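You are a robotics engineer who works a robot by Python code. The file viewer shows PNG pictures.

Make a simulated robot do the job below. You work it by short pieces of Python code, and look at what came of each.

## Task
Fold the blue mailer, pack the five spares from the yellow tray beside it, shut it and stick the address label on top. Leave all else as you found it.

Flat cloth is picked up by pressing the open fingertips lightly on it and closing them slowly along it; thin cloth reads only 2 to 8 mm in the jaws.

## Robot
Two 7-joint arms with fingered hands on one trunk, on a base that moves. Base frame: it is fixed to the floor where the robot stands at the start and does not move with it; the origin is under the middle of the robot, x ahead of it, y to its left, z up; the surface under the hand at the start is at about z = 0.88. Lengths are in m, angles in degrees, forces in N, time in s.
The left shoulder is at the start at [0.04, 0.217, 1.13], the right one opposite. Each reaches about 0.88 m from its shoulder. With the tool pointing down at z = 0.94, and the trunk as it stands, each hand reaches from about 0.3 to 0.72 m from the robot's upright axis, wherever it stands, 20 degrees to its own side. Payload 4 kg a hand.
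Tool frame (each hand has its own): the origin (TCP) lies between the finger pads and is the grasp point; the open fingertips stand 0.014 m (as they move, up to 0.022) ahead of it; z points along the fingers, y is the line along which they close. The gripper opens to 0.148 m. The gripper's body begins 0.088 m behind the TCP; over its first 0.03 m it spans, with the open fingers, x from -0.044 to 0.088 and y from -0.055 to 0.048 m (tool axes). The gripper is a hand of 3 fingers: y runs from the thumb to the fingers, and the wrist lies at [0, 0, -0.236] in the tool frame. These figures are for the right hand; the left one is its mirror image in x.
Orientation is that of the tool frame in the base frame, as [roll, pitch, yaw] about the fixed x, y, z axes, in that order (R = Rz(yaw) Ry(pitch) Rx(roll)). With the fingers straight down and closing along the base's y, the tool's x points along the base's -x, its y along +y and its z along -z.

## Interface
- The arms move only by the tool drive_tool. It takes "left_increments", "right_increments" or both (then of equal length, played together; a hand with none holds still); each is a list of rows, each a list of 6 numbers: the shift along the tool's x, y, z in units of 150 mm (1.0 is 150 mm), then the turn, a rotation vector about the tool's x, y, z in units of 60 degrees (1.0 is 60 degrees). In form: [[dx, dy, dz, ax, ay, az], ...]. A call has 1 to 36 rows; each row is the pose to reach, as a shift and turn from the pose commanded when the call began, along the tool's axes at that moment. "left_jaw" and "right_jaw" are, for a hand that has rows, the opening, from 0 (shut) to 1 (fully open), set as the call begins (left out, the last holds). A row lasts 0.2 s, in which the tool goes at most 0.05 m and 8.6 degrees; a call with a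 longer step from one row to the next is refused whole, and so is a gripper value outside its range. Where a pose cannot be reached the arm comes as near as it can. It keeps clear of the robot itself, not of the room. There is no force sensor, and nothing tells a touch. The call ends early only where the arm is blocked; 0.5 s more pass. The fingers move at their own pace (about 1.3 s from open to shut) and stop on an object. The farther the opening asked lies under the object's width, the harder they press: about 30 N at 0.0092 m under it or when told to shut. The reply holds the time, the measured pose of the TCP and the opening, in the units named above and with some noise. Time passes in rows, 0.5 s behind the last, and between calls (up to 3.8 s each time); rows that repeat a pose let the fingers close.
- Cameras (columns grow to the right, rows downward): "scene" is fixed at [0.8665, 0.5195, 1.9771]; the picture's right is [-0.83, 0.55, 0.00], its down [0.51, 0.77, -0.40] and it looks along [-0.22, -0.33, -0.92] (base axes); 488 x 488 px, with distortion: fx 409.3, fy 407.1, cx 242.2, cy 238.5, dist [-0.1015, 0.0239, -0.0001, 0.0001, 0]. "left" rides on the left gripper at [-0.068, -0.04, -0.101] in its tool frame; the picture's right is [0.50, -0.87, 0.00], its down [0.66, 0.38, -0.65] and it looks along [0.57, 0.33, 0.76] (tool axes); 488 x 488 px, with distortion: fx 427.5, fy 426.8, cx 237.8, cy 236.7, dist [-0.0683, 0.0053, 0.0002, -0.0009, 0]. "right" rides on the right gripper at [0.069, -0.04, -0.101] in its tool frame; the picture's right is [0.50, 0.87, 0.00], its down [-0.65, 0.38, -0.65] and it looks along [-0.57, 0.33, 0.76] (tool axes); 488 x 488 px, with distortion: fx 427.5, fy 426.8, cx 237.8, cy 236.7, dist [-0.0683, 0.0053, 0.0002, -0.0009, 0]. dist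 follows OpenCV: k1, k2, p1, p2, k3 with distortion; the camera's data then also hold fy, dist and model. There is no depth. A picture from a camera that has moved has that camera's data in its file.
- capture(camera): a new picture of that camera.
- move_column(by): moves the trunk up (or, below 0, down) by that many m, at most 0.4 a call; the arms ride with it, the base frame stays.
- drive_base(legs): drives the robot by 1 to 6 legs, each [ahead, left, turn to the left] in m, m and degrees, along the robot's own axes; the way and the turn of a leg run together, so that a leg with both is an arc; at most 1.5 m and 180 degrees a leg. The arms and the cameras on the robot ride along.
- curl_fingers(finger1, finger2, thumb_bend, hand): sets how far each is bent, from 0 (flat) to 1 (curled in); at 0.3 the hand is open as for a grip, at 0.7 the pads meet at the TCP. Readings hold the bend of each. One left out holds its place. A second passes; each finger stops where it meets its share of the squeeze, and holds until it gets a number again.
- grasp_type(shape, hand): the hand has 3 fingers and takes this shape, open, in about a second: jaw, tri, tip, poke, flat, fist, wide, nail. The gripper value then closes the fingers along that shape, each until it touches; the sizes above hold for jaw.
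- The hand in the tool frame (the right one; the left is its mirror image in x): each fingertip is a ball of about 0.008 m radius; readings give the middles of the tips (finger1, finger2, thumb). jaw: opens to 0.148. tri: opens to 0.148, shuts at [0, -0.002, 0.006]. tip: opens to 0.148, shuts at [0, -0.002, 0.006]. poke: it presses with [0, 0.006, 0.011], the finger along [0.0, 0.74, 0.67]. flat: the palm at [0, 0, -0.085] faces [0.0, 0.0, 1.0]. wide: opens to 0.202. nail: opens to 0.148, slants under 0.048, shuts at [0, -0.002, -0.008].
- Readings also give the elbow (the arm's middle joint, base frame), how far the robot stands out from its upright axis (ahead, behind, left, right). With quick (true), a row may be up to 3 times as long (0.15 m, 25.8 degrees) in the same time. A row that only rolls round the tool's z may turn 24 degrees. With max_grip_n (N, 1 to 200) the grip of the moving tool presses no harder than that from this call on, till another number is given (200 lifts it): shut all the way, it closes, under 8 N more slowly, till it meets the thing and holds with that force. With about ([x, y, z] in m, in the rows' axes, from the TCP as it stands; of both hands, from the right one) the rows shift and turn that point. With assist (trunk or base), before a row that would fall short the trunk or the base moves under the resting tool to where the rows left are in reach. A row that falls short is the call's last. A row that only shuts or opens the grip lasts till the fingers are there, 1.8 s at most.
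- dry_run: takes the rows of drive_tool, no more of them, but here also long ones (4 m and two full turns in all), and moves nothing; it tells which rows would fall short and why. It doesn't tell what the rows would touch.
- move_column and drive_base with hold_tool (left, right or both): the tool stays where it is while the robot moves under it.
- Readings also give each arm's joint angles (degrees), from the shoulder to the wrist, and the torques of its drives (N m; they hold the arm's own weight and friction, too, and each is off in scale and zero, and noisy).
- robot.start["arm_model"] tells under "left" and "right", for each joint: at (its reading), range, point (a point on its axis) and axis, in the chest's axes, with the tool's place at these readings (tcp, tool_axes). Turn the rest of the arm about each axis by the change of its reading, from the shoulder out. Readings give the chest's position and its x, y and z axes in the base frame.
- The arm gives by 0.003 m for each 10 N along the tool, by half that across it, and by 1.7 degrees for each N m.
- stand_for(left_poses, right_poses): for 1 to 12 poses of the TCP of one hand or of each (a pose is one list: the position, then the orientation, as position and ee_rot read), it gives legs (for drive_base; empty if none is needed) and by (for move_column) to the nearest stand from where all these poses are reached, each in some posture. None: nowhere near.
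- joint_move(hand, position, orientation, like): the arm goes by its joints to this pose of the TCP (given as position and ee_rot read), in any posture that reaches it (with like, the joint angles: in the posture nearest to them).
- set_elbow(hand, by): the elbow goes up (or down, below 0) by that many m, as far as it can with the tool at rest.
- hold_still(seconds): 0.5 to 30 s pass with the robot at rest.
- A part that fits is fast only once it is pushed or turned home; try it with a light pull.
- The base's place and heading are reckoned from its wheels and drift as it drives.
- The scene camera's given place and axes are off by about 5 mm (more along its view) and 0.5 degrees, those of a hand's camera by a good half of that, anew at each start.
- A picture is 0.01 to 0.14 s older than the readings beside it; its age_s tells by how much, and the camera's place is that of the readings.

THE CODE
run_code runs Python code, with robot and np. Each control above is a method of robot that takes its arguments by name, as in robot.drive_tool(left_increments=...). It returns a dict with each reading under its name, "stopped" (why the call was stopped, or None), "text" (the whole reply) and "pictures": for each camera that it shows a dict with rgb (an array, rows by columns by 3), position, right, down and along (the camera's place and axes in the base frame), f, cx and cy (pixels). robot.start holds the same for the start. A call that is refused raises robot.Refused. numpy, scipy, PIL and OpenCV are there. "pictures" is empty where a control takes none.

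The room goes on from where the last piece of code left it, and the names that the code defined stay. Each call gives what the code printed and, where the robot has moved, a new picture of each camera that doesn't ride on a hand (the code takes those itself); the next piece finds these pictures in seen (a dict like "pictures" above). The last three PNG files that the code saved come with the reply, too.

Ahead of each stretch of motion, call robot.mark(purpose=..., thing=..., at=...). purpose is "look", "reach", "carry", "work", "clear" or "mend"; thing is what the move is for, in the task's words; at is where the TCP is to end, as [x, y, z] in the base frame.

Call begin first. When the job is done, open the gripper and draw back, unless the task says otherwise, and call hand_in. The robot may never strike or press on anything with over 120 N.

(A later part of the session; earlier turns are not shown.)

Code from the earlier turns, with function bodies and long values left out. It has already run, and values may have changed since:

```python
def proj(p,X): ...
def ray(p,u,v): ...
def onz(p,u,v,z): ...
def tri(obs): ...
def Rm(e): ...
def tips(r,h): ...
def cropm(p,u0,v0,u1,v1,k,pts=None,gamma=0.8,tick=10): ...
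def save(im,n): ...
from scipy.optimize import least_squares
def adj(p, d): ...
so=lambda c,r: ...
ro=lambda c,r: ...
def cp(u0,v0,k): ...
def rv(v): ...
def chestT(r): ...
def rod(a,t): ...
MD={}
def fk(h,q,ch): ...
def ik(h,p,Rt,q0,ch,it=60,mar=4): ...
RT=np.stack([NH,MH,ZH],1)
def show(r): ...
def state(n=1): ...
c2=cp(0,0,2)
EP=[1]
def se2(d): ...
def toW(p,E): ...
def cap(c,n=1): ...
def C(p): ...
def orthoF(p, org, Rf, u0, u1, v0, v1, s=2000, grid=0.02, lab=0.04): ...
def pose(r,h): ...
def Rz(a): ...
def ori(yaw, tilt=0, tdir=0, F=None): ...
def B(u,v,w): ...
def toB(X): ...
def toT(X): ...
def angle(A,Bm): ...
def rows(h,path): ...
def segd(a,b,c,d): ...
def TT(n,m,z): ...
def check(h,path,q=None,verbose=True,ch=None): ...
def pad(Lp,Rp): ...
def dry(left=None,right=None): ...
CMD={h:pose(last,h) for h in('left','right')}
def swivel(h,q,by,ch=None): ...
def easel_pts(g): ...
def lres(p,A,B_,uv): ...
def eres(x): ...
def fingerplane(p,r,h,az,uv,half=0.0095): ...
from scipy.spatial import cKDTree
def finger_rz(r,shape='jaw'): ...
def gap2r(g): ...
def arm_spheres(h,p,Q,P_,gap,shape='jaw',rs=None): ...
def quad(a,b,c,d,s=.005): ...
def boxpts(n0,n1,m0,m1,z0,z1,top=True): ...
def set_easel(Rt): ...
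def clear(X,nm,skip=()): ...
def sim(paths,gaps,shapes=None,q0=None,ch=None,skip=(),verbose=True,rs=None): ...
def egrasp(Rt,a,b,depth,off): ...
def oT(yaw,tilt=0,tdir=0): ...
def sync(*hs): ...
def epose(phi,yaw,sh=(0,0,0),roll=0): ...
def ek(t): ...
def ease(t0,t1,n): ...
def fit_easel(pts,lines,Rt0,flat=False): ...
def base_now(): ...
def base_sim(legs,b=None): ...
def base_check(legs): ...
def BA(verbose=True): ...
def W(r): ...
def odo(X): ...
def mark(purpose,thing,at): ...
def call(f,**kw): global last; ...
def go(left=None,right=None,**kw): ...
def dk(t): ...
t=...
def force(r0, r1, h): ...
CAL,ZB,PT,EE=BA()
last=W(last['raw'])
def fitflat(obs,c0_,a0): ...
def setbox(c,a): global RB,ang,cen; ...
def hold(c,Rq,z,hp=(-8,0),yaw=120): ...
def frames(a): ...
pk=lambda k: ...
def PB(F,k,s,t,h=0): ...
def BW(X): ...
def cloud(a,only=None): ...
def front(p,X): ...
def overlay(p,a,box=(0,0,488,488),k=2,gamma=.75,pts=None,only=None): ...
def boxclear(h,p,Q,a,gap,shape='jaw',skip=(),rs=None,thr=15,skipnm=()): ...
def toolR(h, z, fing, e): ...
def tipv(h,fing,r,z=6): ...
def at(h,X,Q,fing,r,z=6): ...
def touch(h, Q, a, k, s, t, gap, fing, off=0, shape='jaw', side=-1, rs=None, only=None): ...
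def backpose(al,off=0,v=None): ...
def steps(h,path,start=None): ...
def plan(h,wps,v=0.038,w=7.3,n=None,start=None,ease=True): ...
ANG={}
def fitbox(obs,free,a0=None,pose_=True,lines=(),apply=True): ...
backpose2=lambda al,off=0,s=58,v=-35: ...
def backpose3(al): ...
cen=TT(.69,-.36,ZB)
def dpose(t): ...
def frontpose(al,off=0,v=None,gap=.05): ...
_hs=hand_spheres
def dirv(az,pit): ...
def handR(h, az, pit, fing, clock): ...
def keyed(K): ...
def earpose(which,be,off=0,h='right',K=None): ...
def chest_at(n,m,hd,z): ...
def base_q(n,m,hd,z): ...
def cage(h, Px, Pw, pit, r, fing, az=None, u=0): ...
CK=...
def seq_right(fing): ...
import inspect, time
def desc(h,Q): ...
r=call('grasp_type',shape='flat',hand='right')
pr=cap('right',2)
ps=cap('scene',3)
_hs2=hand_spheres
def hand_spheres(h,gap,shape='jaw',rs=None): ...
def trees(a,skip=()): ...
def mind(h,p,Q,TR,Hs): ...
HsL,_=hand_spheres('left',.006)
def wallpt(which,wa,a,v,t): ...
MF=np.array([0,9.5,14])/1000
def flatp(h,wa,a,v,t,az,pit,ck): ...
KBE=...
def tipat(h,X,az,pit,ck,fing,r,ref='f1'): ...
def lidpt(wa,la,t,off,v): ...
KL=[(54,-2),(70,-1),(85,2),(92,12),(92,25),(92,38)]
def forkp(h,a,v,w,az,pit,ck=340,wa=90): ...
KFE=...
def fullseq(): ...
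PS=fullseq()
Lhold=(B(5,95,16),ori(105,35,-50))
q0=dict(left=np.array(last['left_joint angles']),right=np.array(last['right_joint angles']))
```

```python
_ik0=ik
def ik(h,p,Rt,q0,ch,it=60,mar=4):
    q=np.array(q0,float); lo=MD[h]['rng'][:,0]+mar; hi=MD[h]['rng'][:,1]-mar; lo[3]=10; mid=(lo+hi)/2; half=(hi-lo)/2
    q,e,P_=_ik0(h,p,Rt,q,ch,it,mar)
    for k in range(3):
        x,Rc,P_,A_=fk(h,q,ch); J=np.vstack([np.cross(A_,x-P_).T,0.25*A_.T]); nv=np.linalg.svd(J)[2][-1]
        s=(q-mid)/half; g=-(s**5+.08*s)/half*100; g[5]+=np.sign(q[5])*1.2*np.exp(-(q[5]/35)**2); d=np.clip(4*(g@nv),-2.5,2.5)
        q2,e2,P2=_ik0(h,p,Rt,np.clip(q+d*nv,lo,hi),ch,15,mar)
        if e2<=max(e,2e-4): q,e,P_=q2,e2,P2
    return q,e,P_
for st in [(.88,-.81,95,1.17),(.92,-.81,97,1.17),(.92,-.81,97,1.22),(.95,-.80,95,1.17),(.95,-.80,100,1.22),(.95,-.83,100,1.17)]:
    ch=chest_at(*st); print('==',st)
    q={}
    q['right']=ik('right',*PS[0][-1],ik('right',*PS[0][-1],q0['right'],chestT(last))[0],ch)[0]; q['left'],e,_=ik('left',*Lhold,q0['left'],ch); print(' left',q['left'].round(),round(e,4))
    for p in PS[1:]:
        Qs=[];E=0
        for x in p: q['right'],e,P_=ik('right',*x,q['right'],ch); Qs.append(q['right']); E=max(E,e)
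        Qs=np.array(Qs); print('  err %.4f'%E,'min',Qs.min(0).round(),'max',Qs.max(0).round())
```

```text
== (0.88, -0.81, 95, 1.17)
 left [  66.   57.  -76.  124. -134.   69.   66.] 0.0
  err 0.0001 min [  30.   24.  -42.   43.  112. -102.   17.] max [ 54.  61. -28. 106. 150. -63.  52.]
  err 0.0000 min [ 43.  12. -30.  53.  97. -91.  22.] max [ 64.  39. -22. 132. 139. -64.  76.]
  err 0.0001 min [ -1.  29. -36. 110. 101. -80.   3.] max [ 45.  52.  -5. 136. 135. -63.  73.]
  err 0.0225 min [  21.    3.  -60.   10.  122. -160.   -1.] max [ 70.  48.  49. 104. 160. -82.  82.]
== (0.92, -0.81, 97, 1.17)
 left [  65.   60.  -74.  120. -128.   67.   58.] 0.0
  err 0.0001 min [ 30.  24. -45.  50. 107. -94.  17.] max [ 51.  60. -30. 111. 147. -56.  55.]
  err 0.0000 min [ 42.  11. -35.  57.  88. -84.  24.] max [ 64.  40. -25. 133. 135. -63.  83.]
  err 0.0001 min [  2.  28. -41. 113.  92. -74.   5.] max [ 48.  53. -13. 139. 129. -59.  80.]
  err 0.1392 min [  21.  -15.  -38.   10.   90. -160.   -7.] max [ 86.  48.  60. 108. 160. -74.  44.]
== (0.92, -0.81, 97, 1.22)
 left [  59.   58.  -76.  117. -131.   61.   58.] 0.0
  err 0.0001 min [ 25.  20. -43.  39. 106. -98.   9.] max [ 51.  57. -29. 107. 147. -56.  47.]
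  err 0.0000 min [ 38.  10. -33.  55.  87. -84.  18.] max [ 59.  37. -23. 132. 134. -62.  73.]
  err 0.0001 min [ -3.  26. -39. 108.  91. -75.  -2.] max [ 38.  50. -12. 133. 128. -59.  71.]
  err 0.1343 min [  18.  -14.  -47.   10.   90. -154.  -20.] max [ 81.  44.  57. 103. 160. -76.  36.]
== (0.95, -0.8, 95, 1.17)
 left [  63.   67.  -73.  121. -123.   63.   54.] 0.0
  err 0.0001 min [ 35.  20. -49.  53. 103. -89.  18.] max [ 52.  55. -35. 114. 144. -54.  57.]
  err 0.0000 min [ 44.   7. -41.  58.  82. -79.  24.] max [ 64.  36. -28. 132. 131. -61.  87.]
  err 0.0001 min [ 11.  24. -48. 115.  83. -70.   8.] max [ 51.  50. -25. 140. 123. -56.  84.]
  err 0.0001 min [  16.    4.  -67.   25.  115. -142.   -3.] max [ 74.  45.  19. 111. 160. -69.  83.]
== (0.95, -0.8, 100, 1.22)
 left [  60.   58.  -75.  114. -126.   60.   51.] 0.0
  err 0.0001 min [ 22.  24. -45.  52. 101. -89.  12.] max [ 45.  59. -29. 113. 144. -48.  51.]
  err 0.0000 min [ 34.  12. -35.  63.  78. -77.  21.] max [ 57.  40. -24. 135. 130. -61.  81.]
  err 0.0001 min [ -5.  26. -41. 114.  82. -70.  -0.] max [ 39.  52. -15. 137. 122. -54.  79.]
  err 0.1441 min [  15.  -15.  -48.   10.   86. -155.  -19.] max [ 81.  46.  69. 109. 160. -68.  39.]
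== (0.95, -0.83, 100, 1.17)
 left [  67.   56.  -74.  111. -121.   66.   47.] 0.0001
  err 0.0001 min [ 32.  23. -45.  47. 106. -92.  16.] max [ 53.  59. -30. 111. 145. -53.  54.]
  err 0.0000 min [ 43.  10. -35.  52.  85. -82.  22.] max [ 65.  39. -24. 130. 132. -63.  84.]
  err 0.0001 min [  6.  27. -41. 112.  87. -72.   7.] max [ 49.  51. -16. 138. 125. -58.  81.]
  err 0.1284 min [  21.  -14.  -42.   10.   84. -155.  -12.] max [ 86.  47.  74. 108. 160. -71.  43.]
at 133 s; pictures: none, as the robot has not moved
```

```python
def run(h,p,q,ch,show=0):
    Qs=[];E=0
    for i,x in enumerate(p):
        q,e,P_=ik(h,*x,q,ch); Qs.append(q); E=max(E,e)
        if show and i%show==0: print('   ',i,toB(x[0]).round(),desc(h,x[1])[:2],q.round(),'%.3f'%e,'elb',toB(P_[3]).round())
    Qs=np.array(Qs); print('  err %.4f'%E,'min',Qs.min(0).round(),'max',Qs.max(0).round()); return q
st=(.95,-.80,95,1.17); ch=chest_at(*st); qs=np.array([30,40,-35,115,110,-65,30.])
run('right',PS[4],qs,ch,2)
for st in [(.95,-.80,95,1.10),(.98,-.79,100,1.10),(.98,-.79,100,1.05),(1.02,-.78,105,1.12),(1.02,-.78,100,1.17)]:
    print(st); ch=chest_at(*st); run('right',PS[4],qs,ch)
```

```text
0 [ -60. -235.   52.] (84, 18) [ 26.  44. -28. 111. 129. -72.   6.] 0.000 elb [-321. -589.   53.]
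    2 [ -19. -305.   48.] (83, 9) [ 26.  43. -24.  92. 149. -82.  -1.] 0.000 elb [-322. -590.   55.]
    4 [  -1. -349.   38.] (80, 0) [ 24.  40. -17.  79. 159. -92.   2.] 0.000 elb [-321. -574.   39.]
    6 [  -2. -374.  -31.] (77, -7) [  21.   27.    1.   59.  160. -115.    3.] 0.000 elb [-313. -512.   -3.]
    8 [  -4. -385.  -92.] (74, -14) [  31.   20.   17.   25.  159. -142.   -1.] 0.000 elb [-259. -482.   12.]
    10 [  -4. -315.  -92.] (74, -14) [  22.   11.   19.   46.  150. -129.   -0.] 0.000 elb [-296. -427.  -30.]
    12 [  -3. -281.  -38.] (74, -14) [  17.    7.   17.   68.  145. -118.    7.] 0.000 elb [-323. -403.  -48.]
    14 [  -3. -236.   13.] (76, -14) [  16.    5.   12.   81.  140. -109.   13.] 0.000 elb [-326. -383.  -52.]
    16 [  -2. -184.   57.] (82, -10) [  19.    4.    4.   89.  135. -104.   20.] 0.000 elb [-305. -378.  -44.]
    18 [  -0. -140.   80.] (89, 0) [  27.    7.   -7.   91.  130. -102.   29.] 0.000 elb [-263. -394.  -20.]
    20 [   0. -130.   82.] (90, 13) [  33.   12.  -15.   96.  123. -101.   38.] 0.000 elb [-238. -420.    3.]
    22 [   0. -125.   82.] (90, 26) [  40.   16.  -24.  100.  118. -102.   49.] 0.000 elb [-210. -442.   35.]
    24 [   0. -119.   80.] (90, 39) [  49.   18.  -35.  101.  115. -105.   60.] 0.000 elb [-178. -453.   76.]
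    26 [   0. -113.   76.] (90, 52) [  58.   18.  -47.  100.  115. -109.   70.] 0.000 elb [-146. -449.  122.]
    28 [   0. -109.   70.] (90, 65) [  68.   16.  -58.   98.  117. -114.   78.] 0.000 elb [-119. -433.  171.]
    30 [  -0. -106.   66.] (90, 74) [  74.   13.  -67.   94.  119. -116.   83.] 0.000 elb [-105. -415.  204.]
  err 0.0001 min [  16.    4.  -67.   25.  115. -142.   -1.] max [ 74.  44.  19. 111. 160. -72.  83.]
(0.95, -0.8, 95, 1.1)
  err 0.0001 min [  16.    8.  -70.   57.  121. -126.    7.] max [ 85.  47.  15. 116. 160. -72.  84.]
(0.98, -0.79, 100, 1.1)
  err 0.0001 min [   9.   12.  -72.   68.  117. -113.    1.] max [ 87.  51.  13. 123. 160. -65.  89.]
(0.98, -0.79, 100, 1.05)
  err 0.0001 min [   9.   16.  -74.   79.  121. -111.    4.] max [ 95.  52.  10. 125. 160. -66.  88.]
(1.02, -0.78, 105, 1.12)
  err 0.0001 min [   3.   14.  -73.   74.  109. -109.   -8.] max [ 85.  51.  11. 128. 160. -59.  93.]
(1.02, -0.78, 100, 1.17)
  err 0.0001 min [   8.    8.  -72.   56.  106. -114.  -11.] max [ 78.  43.   7. 120. 159. -63.  88.]
at 133 s; pictures: none, as the robot has not moved
```

```python
ps=cap('scene',3)
for z in(0,.9):
    print(z,[toT(onz(C(ps),(0,v),z)).round(2)[:2].tolist() for v in(0,100,200,300,400,487)])
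t=np.radians(np.arange(0,360,5)); ring=np.array([TT(.97+.276*np.cos(a),-.795+.276*np.sin(a),0.0) for a in t]); ring2=np.array([TT(.97+.276*np.cos(a),-.795+.276*np.sin(a),0.25) for a in t])
save(overlay(ps,None,k=2,pts=np.vstack([ring,ring2])),'a.png')
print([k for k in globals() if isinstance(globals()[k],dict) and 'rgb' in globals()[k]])
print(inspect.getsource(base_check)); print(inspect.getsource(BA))
st=(.97,-.795,98,1.12); ch=chest_at(*st)
q=ik('right',*PS[0][-1],ik('right',*PS[0][-1],q0['right'],chestT(last))[0],ch)[0]; print(ik('left',*Lhold,q0['left'],ch)[:2])
for p in PS[1:]: q=run('right',p,q,ch)
```

```text
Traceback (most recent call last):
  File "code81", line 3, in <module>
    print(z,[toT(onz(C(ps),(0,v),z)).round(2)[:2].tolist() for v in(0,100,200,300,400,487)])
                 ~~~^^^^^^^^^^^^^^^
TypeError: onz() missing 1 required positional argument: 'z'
at 133 s; pictures: none, as the robot has not moved
```

```python
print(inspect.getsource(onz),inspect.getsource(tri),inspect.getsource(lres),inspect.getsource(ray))
for z in(0,.9):
    print(z,[toT(onz(C(ps),0,v,z)).round(2)[:2].tolist() for v in(0,100,200,300,400,487)])
t=np.radians(np.arange(0,360,5)); ring=np.array([TT(.97+.276*np.cos(a),-.795+.276*np.sin(a),0.0) for a in t]); ring2=np.array([TT(.97+.276*np.cos(a),-.795+.276*np.sin(a),0.25) for a in t])
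save(overlay(ps,None,k=2,pts=np.vstack([ring,ring2])),'a.png')
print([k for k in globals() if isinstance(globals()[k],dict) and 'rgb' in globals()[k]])
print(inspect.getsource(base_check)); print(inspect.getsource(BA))
st=(.97,-.795,98,1.12); ch=chest_at(*st)
q=ik('right',*PS[0][-1],ik('right',*PS[0][-1],q0['right'],chestT(last))[0],ch)[0]; print(ik('left',*Lhold,q0['left'],ch)[:2])
for p in PS[1:]: q=run('right',p,q,ch)
```

```text
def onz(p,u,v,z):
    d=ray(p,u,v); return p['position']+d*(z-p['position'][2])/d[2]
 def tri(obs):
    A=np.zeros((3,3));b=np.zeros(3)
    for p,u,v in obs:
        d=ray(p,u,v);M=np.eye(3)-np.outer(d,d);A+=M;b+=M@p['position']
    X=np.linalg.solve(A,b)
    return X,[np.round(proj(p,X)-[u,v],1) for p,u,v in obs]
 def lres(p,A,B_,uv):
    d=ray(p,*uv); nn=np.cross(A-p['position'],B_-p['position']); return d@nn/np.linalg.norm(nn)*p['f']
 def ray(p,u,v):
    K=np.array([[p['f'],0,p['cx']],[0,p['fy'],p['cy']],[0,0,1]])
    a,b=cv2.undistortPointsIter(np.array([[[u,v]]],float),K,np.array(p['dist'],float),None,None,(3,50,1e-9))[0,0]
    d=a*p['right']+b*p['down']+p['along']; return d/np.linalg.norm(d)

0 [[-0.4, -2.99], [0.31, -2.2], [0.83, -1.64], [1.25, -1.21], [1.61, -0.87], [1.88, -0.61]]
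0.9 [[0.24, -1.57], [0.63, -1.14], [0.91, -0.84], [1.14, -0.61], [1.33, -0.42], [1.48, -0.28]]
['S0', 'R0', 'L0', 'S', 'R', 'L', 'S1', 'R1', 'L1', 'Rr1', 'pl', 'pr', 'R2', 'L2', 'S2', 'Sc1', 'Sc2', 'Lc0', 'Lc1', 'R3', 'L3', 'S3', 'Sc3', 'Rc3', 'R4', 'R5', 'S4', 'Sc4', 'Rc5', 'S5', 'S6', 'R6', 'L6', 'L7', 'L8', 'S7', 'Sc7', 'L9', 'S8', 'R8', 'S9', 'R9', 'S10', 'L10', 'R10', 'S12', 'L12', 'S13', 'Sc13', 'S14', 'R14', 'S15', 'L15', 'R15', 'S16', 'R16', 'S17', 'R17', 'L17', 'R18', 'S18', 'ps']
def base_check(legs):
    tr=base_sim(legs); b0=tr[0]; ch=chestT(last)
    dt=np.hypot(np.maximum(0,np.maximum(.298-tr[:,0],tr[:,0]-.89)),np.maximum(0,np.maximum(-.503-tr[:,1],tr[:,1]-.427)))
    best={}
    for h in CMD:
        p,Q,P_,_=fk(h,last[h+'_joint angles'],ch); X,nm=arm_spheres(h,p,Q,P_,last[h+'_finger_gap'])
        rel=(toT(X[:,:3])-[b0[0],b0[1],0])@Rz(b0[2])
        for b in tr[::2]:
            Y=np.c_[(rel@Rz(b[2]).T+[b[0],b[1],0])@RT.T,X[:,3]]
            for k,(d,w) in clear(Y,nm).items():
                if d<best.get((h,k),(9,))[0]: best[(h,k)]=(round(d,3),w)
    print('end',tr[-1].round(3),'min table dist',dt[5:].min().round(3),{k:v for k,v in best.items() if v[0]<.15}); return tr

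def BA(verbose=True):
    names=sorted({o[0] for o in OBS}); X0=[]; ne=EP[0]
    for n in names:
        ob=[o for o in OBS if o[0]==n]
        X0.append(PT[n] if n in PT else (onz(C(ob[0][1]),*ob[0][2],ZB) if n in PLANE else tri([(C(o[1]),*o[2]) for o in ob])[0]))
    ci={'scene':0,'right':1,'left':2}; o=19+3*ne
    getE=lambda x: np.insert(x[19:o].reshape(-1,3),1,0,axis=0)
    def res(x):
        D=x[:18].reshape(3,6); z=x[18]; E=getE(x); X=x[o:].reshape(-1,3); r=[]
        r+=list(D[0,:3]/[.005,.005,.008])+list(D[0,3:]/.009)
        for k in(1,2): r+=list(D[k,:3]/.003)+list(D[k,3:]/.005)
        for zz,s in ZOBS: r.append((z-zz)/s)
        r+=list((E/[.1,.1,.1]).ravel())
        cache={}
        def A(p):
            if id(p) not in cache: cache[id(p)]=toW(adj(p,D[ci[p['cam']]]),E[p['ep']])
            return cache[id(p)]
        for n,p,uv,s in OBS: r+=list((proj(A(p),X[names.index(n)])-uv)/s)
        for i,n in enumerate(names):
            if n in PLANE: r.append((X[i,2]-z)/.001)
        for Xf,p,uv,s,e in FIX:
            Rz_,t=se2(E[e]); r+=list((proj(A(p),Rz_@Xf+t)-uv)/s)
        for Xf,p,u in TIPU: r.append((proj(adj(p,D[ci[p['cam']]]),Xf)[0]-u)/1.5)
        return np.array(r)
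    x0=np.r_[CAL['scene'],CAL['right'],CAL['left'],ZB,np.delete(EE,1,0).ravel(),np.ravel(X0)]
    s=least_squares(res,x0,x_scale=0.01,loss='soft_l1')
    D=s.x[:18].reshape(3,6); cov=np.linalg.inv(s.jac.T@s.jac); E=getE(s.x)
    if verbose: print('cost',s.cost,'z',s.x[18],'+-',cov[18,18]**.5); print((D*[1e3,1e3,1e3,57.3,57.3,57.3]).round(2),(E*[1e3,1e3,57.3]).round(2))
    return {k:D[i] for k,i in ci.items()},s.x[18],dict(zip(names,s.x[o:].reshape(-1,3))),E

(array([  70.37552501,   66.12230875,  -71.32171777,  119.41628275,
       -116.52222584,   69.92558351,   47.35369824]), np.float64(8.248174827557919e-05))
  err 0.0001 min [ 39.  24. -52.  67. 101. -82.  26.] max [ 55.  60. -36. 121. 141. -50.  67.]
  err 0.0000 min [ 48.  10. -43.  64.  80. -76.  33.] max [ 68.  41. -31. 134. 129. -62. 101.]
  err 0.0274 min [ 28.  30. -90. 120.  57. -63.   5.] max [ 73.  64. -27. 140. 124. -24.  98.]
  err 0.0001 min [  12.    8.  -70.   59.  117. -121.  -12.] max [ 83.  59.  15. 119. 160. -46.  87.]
at 133 s; pictures: a.png
```

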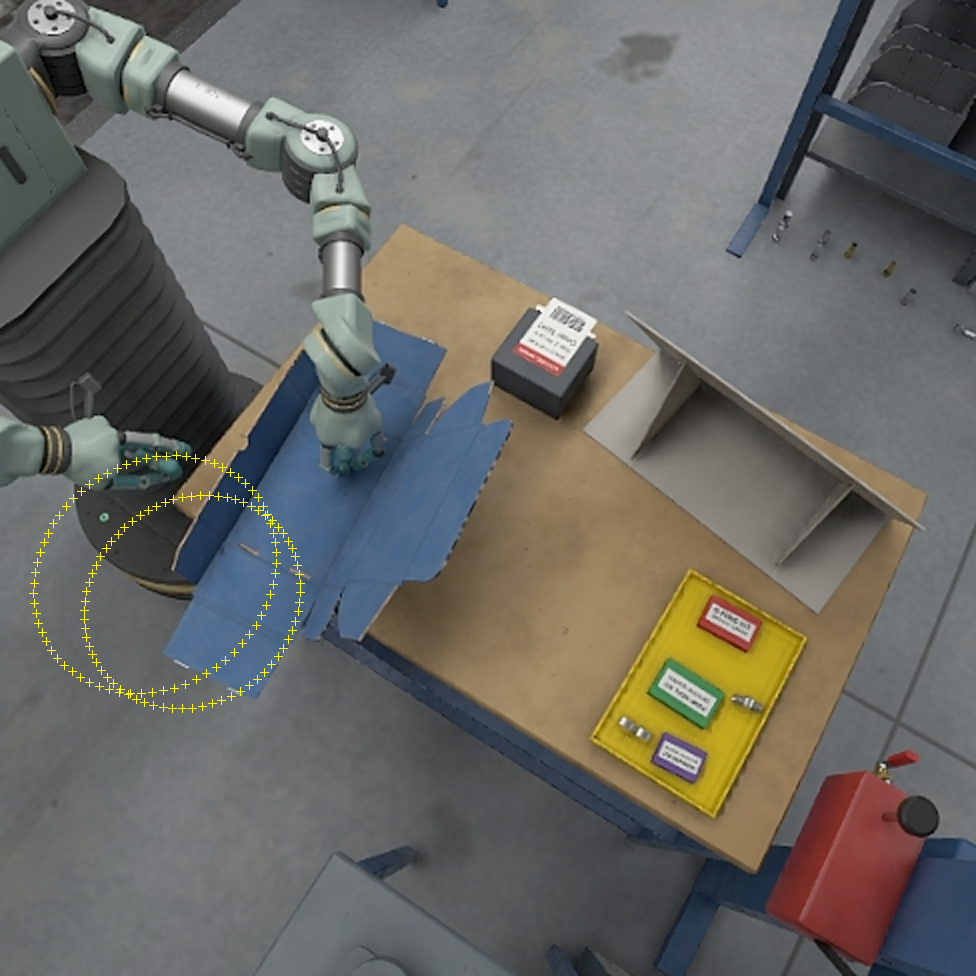

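```python
Lhov=(B(5,95,42),Lhold[1])
pL=plan('left',[(B(30,58,30),CMD['left'][1]),Lhov]); print(len(pL)); dry(left=pL)
for p in pL: print(toB(p[0]).round(),boxclear('left',*p,ANG,.006,skip=('base',),thr=30))
sim({'left':pL},{})
b=base_now(); tgt=np.array([.955,-.805,97.]); d=Rz(b[2]).T@[*(tgt-b)[:2],0]; print(b,d)
# the way and the turn run together: the chord is turned by half the turn
dh=tgt[2]-b[2]; d2=Rz(-dh/2)@d; leg=[[round(float(d2[0]),3),round(float(d2[1]),3),round(float(dh),1)]]; print(leg)
tr=base_check(leg); p,Q=pose(last,'right'); rel=Rz(b[2]).T@(toT(p)-[b[0],b[1],0])
for t_ in tr[::max(1,len(tr)//8)].tolist()+[tr[-1].tolist()]:
    pp=RT@(Rz(t_[2])@rel+[t_[0],t_[1],0]); QQ=Rz(t_[2]-b[2])@Q; print(np.round(t_,3),toB(pp).round(),boxclear('right',pp,QQ,ANG,0,'flat',thr=70))
```

```text
7
DRY: ok
[30. 57. 27.] 
[29. 61. 34.] 
[27. 66. 38.] 
[22. 73. 40.] 
[16. 81. 41.] 
[ 8. 91. 42.] outL:30f1
[ 5. 95. 42.] outL:28f1
left 7 rows err 0.0001 q [  64.   39.  -84.  109. -149.   67.   81.] elb [ 0.33 -0.57  1.14] wr [ 0.58 -0.45  1.12]
   l-table 14 f1tip@0
[ 0.74347494 -0.88698454 88.82593333] [ 0.08630145 -0.2098008   0.        ]
[[0.071, -0.215, 8.2]]
end [ 0.954 -0.805 97.026] min table dist 0.309 {('left', 'disp'): (np.float64(0.14), 'cam'), ('left', 'table'): (np.float64(0.007), 'f1tip'), ('right', 'table'): (np.float64(0.041), 'f2tip')}
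[ 0.743 -0.887 88.826] [-184.  -61.   77.] front:56thtip
[ 0.77  -0.878 89.851] [-176.  -82.   77.] front:48thtip efR:54thtip
[ 0.797 -0.869 90.876] [-168. -103.   77.] front:40thtip efR:41thtip
[ 0.824 -0.86  91.901] [-160. -124.   77.] front:35thtip efR:33thtip
[ 0.85  -0.85  92.926] [-151. -145.   77.] front:34f1tip efR:26thtip
[ 0.877 -0.839 93.951] [-142. -166.   77.] front:35f1tip efR:21thtip outR:69f2tip
[ 0.903 -0.828 94.976] [-133. -187.   77.] front:45f1tip efR:16f1tip outR:63f2tip topR:66f2tip inR:68f2tip
[ 0.929 -0.817 96.001] [-123. -207.   77.] front:61f1tip efR:12f1tip outR:59f2tip topR:60f2tip inR:60f2tip
[ 0.954 -0.805 97.026] [-112. -228.   77.] efR:13f1tip outR:60f2tip topR:59f2tip inR:56f2tip
[ 0.954 -0.805 97.026] [-112. -228.   77.] efR:13f1tip outR:60f2tip topR:59f2tip inR:56f2tip
at 133 s; pictures: scene
```

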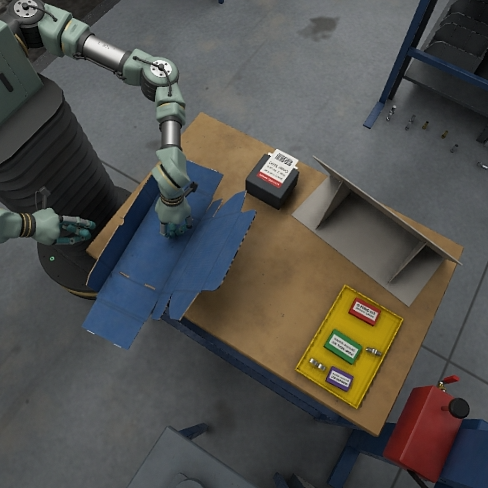

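```python
sync('right')
pR=plan('right',[(B(-175,-95,115),handR('right',58,36,'th',248))],n=len(pL))
print(len(pR))
if dry(left=pL,right=pR):
    sim({'left':pL,'right':pR},{},{'right':'flat'})
    mark('reach','base of the mailer, to hold it down',Lhold[0])
    go(left=pL,right=pR)
    S19=cap('scene',3); L19=cap('left',2); R19=cap('right',2)
    save(overlay(S19,ANG,k=2),'a.png'); save(overlay(L19,ANG,k=2),'b.png'); save(overlay(R19,ANG,k=2),'c.png'); r19=last
```

```text
7
DRY: ok
left 7 rows err 0.0001 q [  64.   39.  -84.  109. -149.   67.   81.] elb [ 0.33 -0.57  1.14] wr [ 0.58 -0.45  1.12]
right 7 rows err 0.0000 q [ 27.  62. -43. 134.  86. -53.  71.] elb [ 1.27 -0.75  1.11] wr [ 1.05 -0.58  1.14]
   l-table 14 f1tip@0 | r-table 56 f2tip@0
left B [ 4.  94.7 40.5] err [-1.  -0.3 -1.5] ang 0.4 gap 0.0055 q [  62.   38.  -80.  110. -151.   70.   79.] elbT [ 0.33 -0.57  1.13]
right B [-176.1  -95.5  112.5] err [-1.1 -0.5 -2.5] ang 0.5 gap 0.1421 q [ 27.  62. -44. 135.  85. -52.  71.] elbT [ 1.27 -0.75  1.11]
at 136 s; pictures: scene, a.png, b.png, c.png
```

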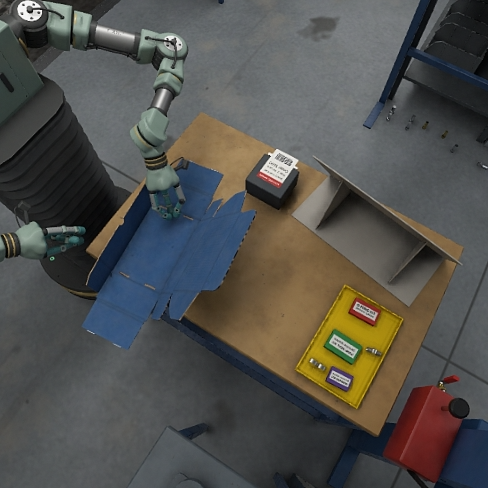

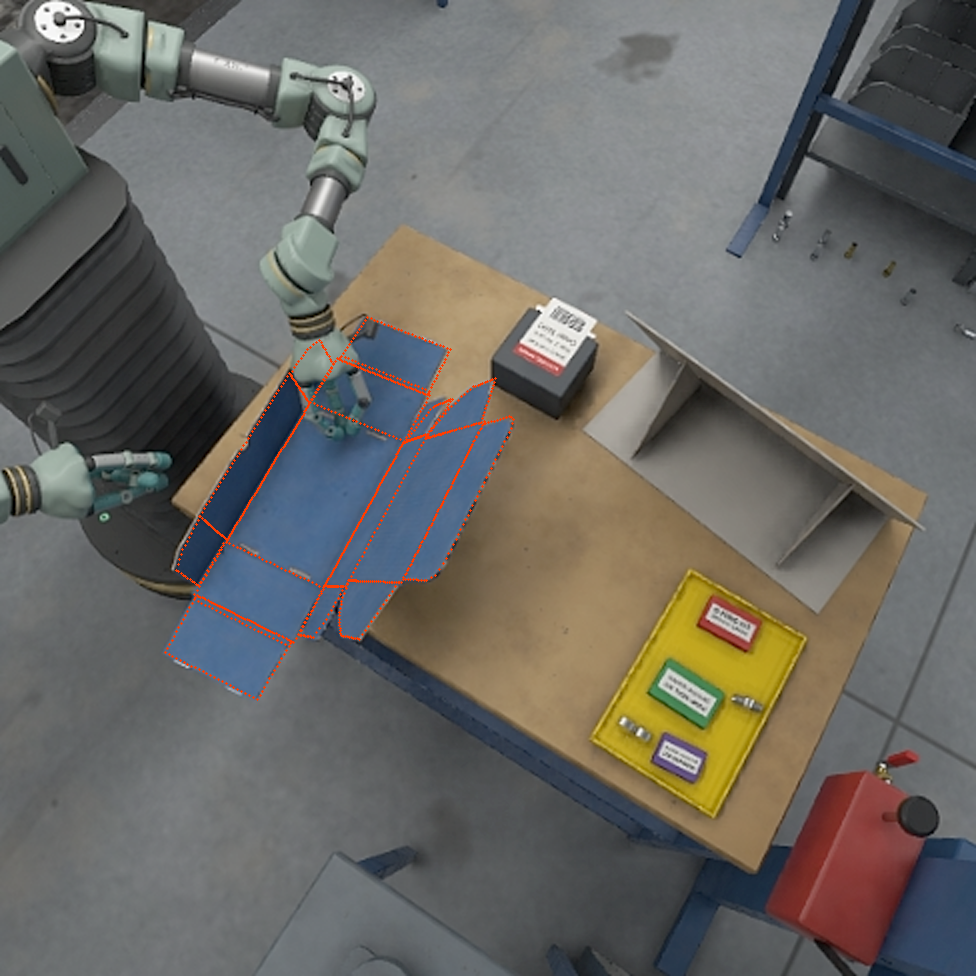

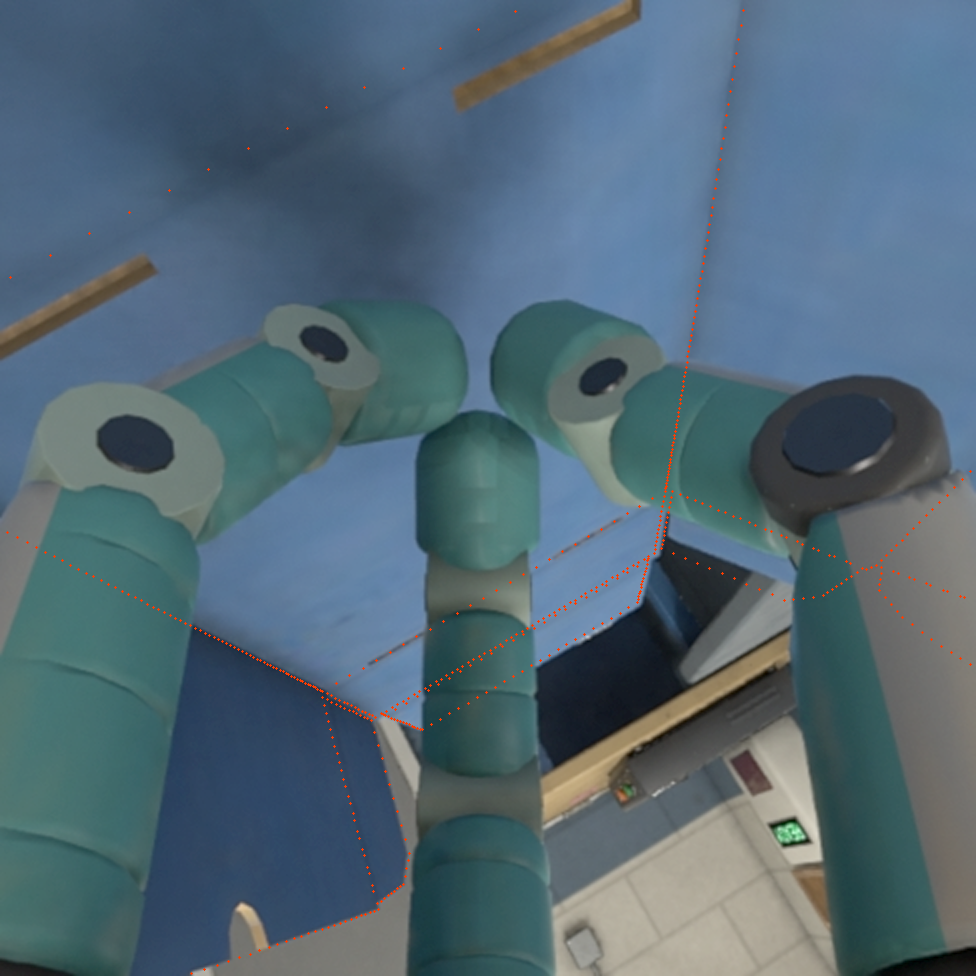

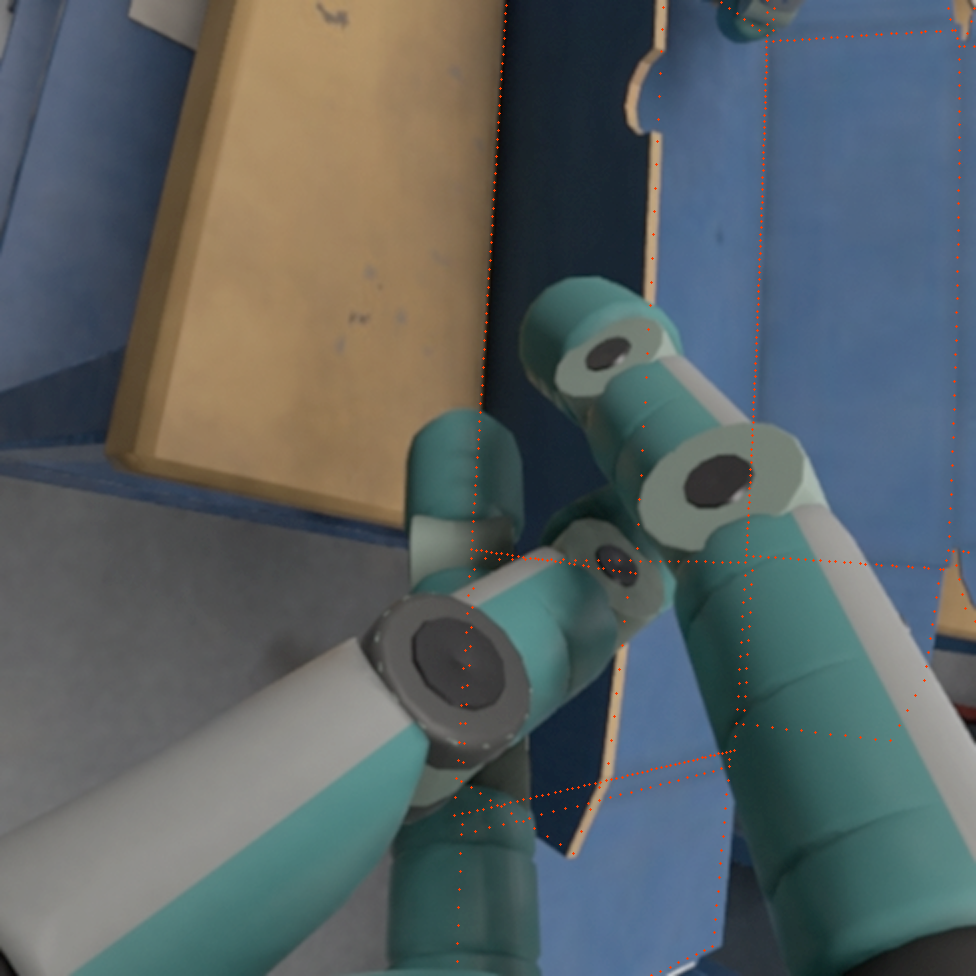

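```python
print([toT(onz(C(R19),*uv,z)).round(3).tolist() for uv in((0,100),(0,235)) for z in(.15,.6)], toT(C(R19)['position']))
mark('reach','right back ear of the mailer',B(-105,-260,113))
r=call('drive_base',legs=leg,hold_tool='left'); print(r['text'][:300]); print(base_now(),r['chest position'])
EP[0]+=1; EE=np.vstack([EE,EE[-1]]); last=W(last['raw']); sync()
for h in CMD: print(h,toB(pose(last,h)[0]).round(1),desc(h,pose(last,h)[1]),np.round(last[h+'_joint angles']))
S20=cap('scene',3); L20=cap('left',2); R20=cap('right',2); r20=last
tp=np.vstack([tips(last,'left'),tips(last,'right')])
save(overlay(S20,ANG,(0,130,280,380),4,pts=tp),'a.png'); save(overlay(L20,ANG,k=2),'b.png'); save(overlay(R20,ANG,k=2),'c.png')
```

```text
[[0.61, -0.474, 0.15], [0.75, -0.523, 0.6], [0.875, -0.415, 0.15], [0.889, -0.492, 0.6]] [ 0.90399995 -0.5768276   1.09847069]
time_s: 140.4
left_position: [0.7848, -0.0473, 0.9226]
left_ee_rot: [-163.5, -31.2, 42.2]
left_finger_gap: 0.0055
left_shape: wide
left_bend: [0.69, 0.69, 0.68]
left_fingertips: [[-0.0095, 0.0065, 0.0057], [0.009, 0.005, 0.0054], [0.0005, -0.0111, 0.006]]
left_joint angles: [57.2, 61.8, -76.9, 114.6
[ 0.95522191 -0.80562289 97.42593333] [ 1.20096096 -0.33357703  1.2677    ]
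left [ 5.1 91.1 40.5] (-50, 55, {'th': 295, 'f1': 175, 'f2': 55}) [  57.   62.  -77.  115. -128.   55.   55.]
right [ -99.4 -265.1  113.2] (66, 36, {'th': 248, 'f1': 8, 'f2': 128}) [ 28.  62. -44. 134.  85. -52.  71.]
at 140 s; pictures: scene, a.png, b.png, c.png
```

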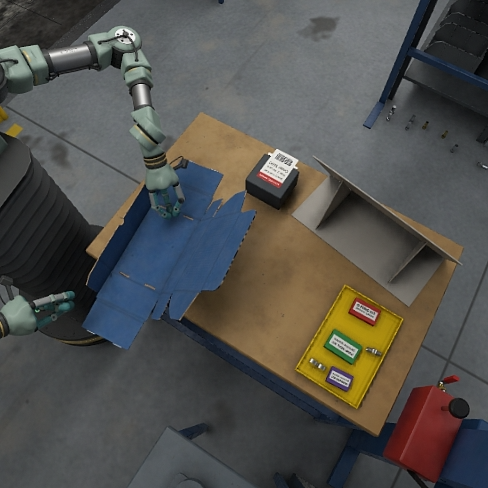

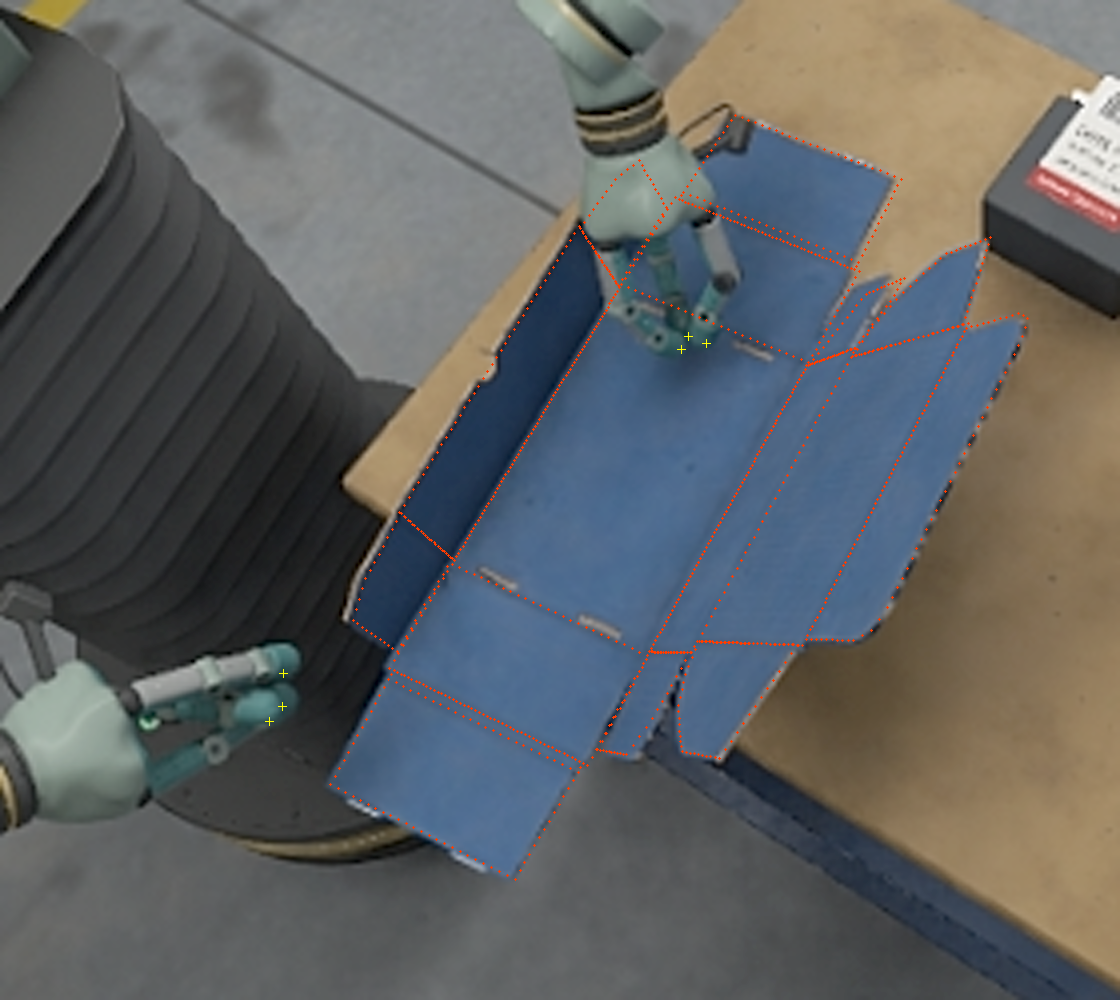

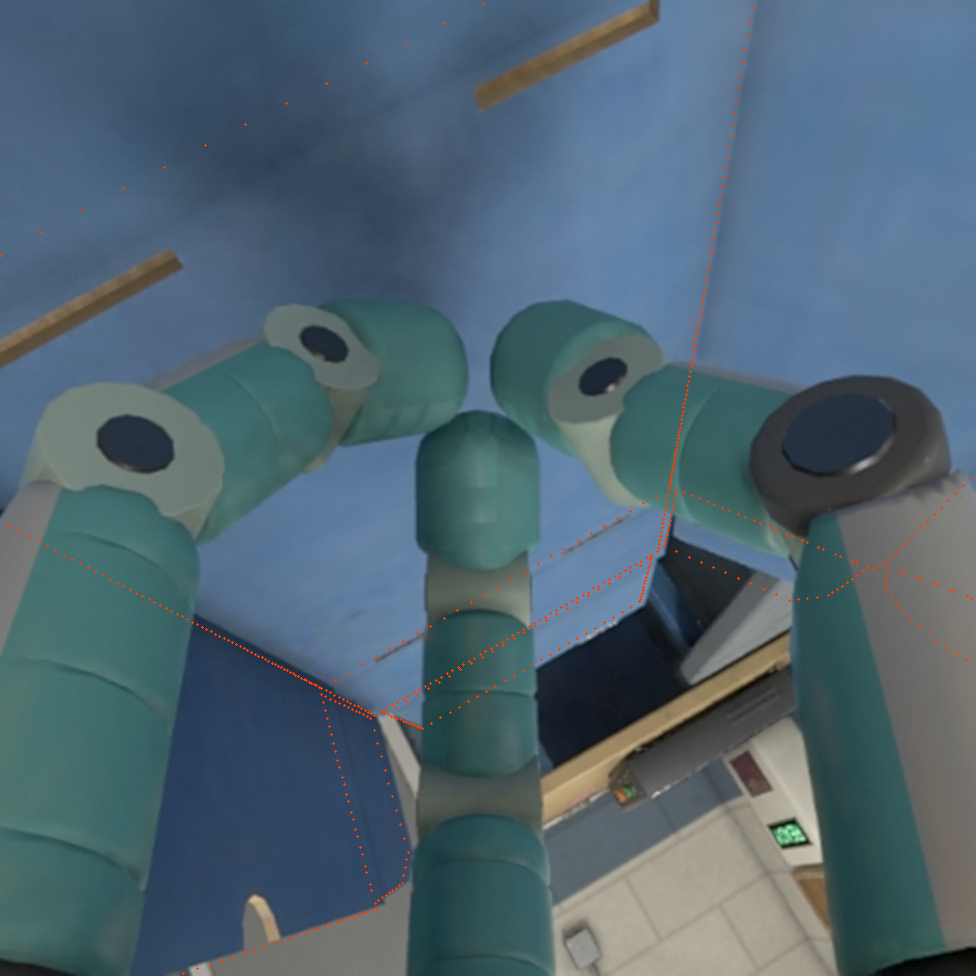

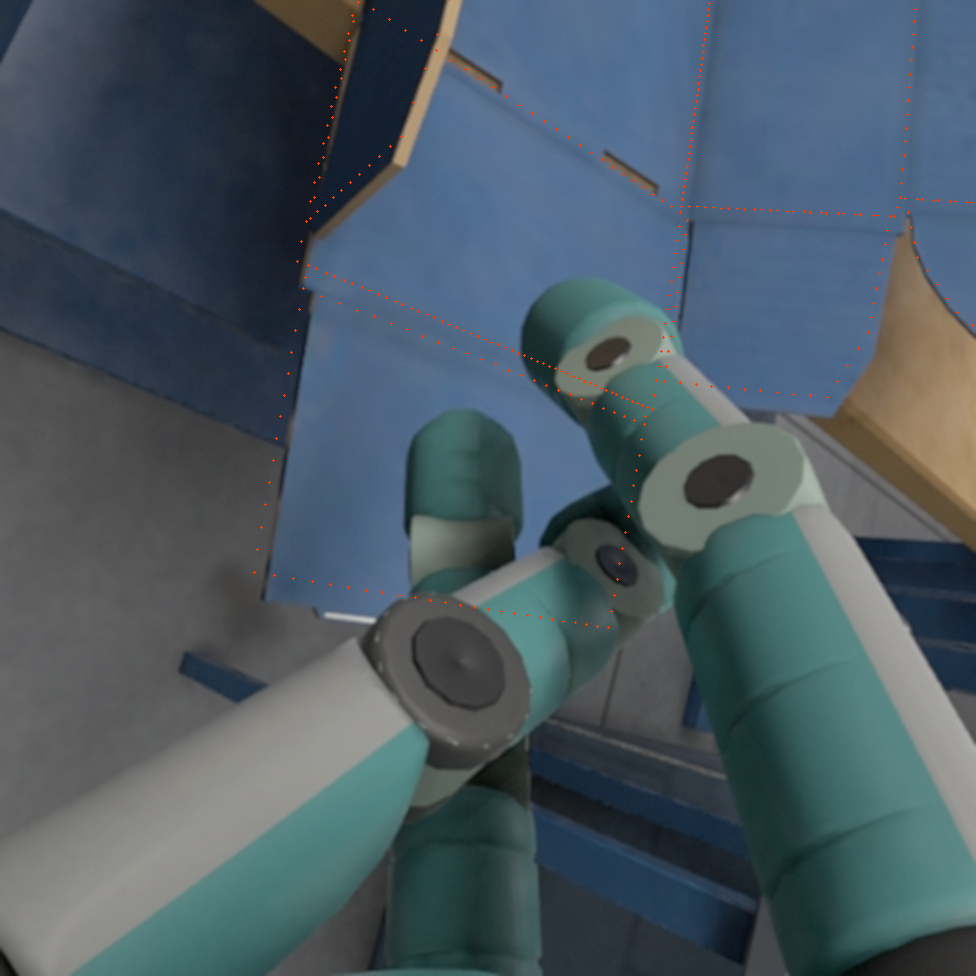

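```python
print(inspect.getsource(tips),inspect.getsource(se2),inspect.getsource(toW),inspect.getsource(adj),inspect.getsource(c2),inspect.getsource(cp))
print(R20.get('age_s'),R20['position'],pose(r20['raw'],'right')[0]+pose(r20['raw'],'right')[1]@[.069,-.04,-.101])
t19=np.vstack([tips(r19,'left'),tips(r19,'right')])
a=overlay(S19,None,(130,170,210,250),6,pts=t19); b=overlay(S20,None,(130,170,210,250),6,pts=tp); c=overlay(S19,None,(20,200,100,280),6,pts=t19); d=overlay(S20,None,(10,265,90,345),6,pts=tp)
save(np.vstack([np.hstack([a,b]),np.hstack([c,d])]),'a.png')
save(overlay(R20,ANG,(130,0,488,240),3),'b.png')
```

```text
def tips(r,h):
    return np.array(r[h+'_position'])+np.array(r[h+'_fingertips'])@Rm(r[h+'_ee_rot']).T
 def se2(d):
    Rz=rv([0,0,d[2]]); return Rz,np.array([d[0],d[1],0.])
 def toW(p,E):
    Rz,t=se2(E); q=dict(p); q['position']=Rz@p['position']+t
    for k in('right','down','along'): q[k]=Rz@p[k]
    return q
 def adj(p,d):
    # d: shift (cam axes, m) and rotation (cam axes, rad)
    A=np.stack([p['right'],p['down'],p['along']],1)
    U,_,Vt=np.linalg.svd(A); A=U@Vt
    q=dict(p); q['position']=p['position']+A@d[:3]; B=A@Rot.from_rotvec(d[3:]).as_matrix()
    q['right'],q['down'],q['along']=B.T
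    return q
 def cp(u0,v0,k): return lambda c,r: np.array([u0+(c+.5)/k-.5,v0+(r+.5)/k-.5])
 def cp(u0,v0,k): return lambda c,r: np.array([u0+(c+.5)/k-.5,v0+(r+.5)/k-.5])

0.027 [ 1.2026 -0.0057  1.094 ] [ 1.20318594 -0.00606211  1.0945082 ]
at 140 s; pictures: a.png, b.png
```

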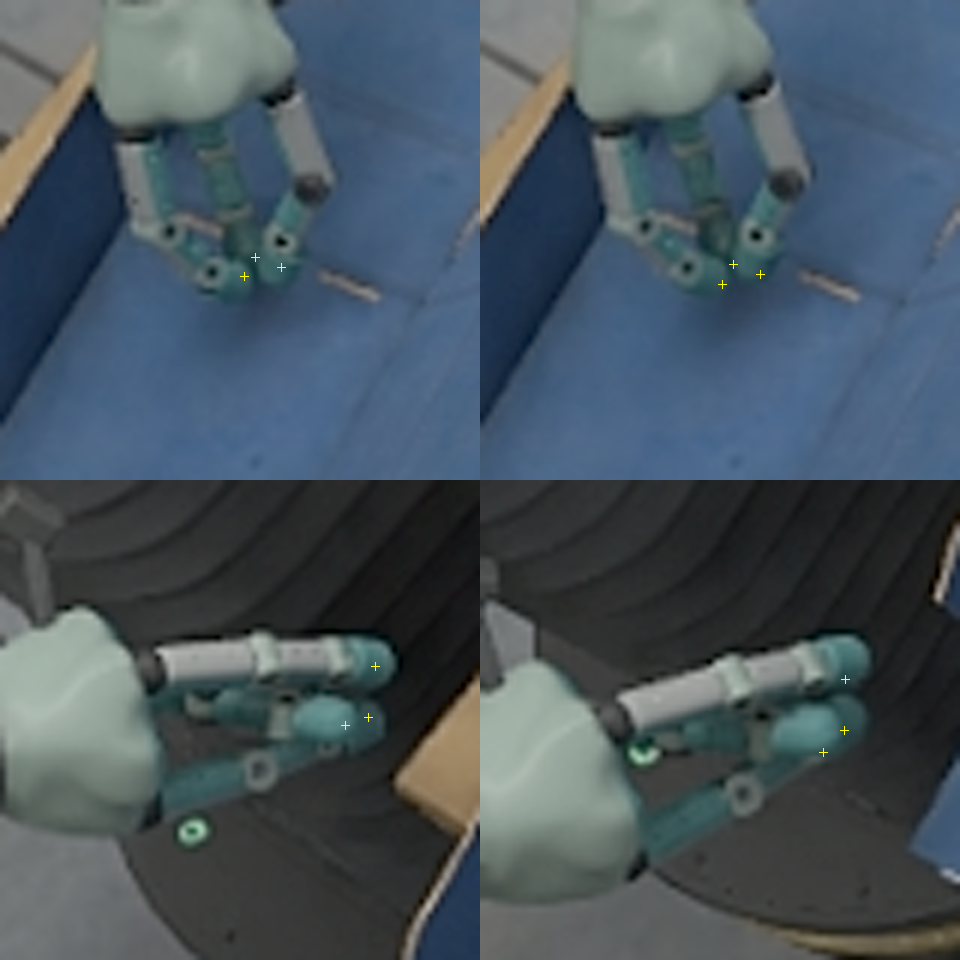

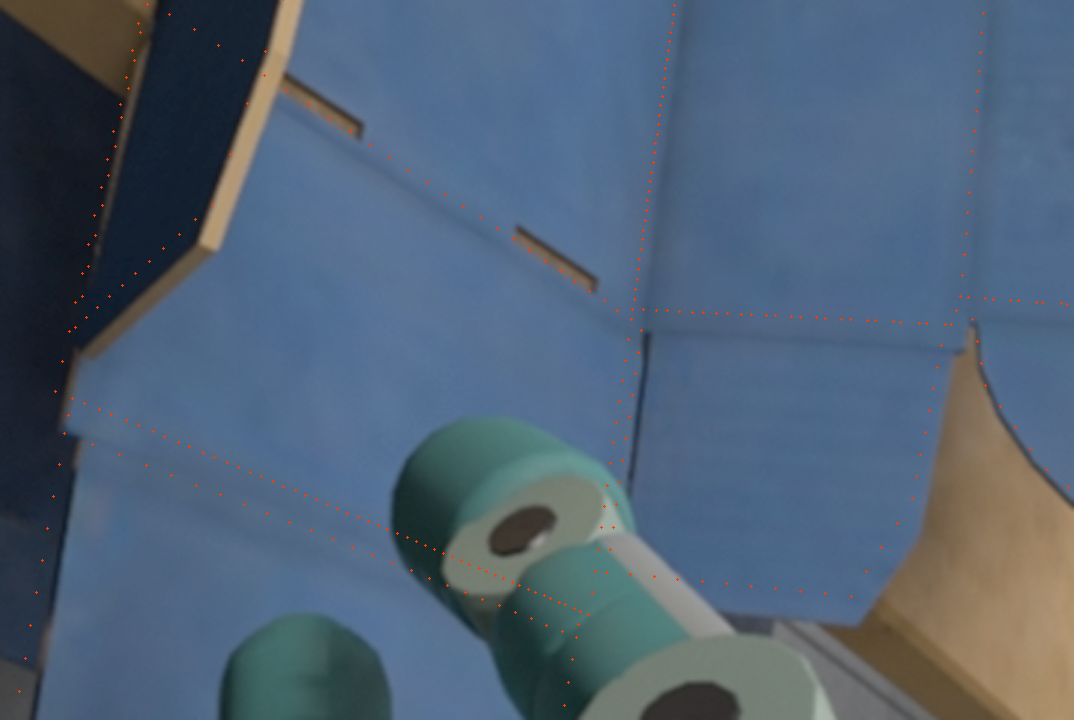

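```python
def fitepoch(obs,fix=(),dirs=(),apply=True):
    # obs: (W point, hand picture, pixel, sigma); fix: (odometry point, scene picture, pixel, sigma); dirs: (W direction, picture, pixel)
    def f(E):
        r=[]; Rz_,t=se2(E)
        for X,p,uv,s in obs: r+=list((proj(toW(adj(p,CAL[p['cam']]),E),X)-uv)/s)
        for X,p,uv,s in fix: r+=list((proj(C(p),Rz_@X+t)-uv)/s)
        for d,p,uv in dirs: q=toW(adj(p,CAL[p['cam']]),E); r+=list((proj(q,q['position']+50*d)-uv)/1.5)
        return np.array(r)
    e0=EE[EP[0]].copy(); s=least_squares(f,e0,x_scale=.01,loss='soft_l1'); print('res',f(s.x).round(1))
    o=np.array(odo(cen)); Rz_,t=se2(s.x); print('drift at box',toB(Rz_@o+t).round(1),'turn %.2f'%np.degrees(s.x[2]-e0[2]))
    if apply:
        global last
        EE[EP[0]]=s.x; last=W(last['raw']); sync()
c2x=cp(0,0,2); c3=cp(130,0,3); F=frames(ANG)
obs=[(onz(C(L19),*c2x(*a),ZB),L20,c2x(*b),2) for a,b in(((459,110),(480,110)),((156,272),(182,267)),((370,665),(377,660)),((640,20),(660,22)))]
obs+=[(BW(PB(F,k,s,t,-.8)),R20,c3(*uv),2) for k,s,t,uv in(('ebR',75,64.5,(862,622)),('ebR',0,80.5,(954,350)),('efR',75,64.5,(208,248)),('efR',75,3,(80,355)),('outR',84,-79.5,(64,430)),('outR',0,79.5,(643,335)))]
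obs+=[(BW(PB(F,'inR',80,-73,-.8)),R20,c2x(265,599),3)]
dirs=[(ray(C(L19),*c2x(*a)),L20,c2x(*a)) for a in((790,833),(582,946),(748,772))]
fitepoch(obs,dirs=dirs)
for h in CMD: print(h,toB(pose(last,h)[0]).round(1))
save(overlay(R20,ANG,k=2),'b.png')
```

```text
res [ 0.4 -0.1  0.   0.2  0.6  0.2  0.1 -0.1 -1.3 -0.3 -1.  -0.2  1.5 -0.1
 -0.2  0.9 -0.4 -0.6 -1.8  1.1 -1.  -0.9  0.6  0.6  0.3 -0.   0.7  0.4]
drift at box [-2.6  5.5  0. ] turn -0.14
left [ 2.8 96.6 40.5]
right [-102.6 -259.4  113.2]
at 140 s; pictures: b.png
```

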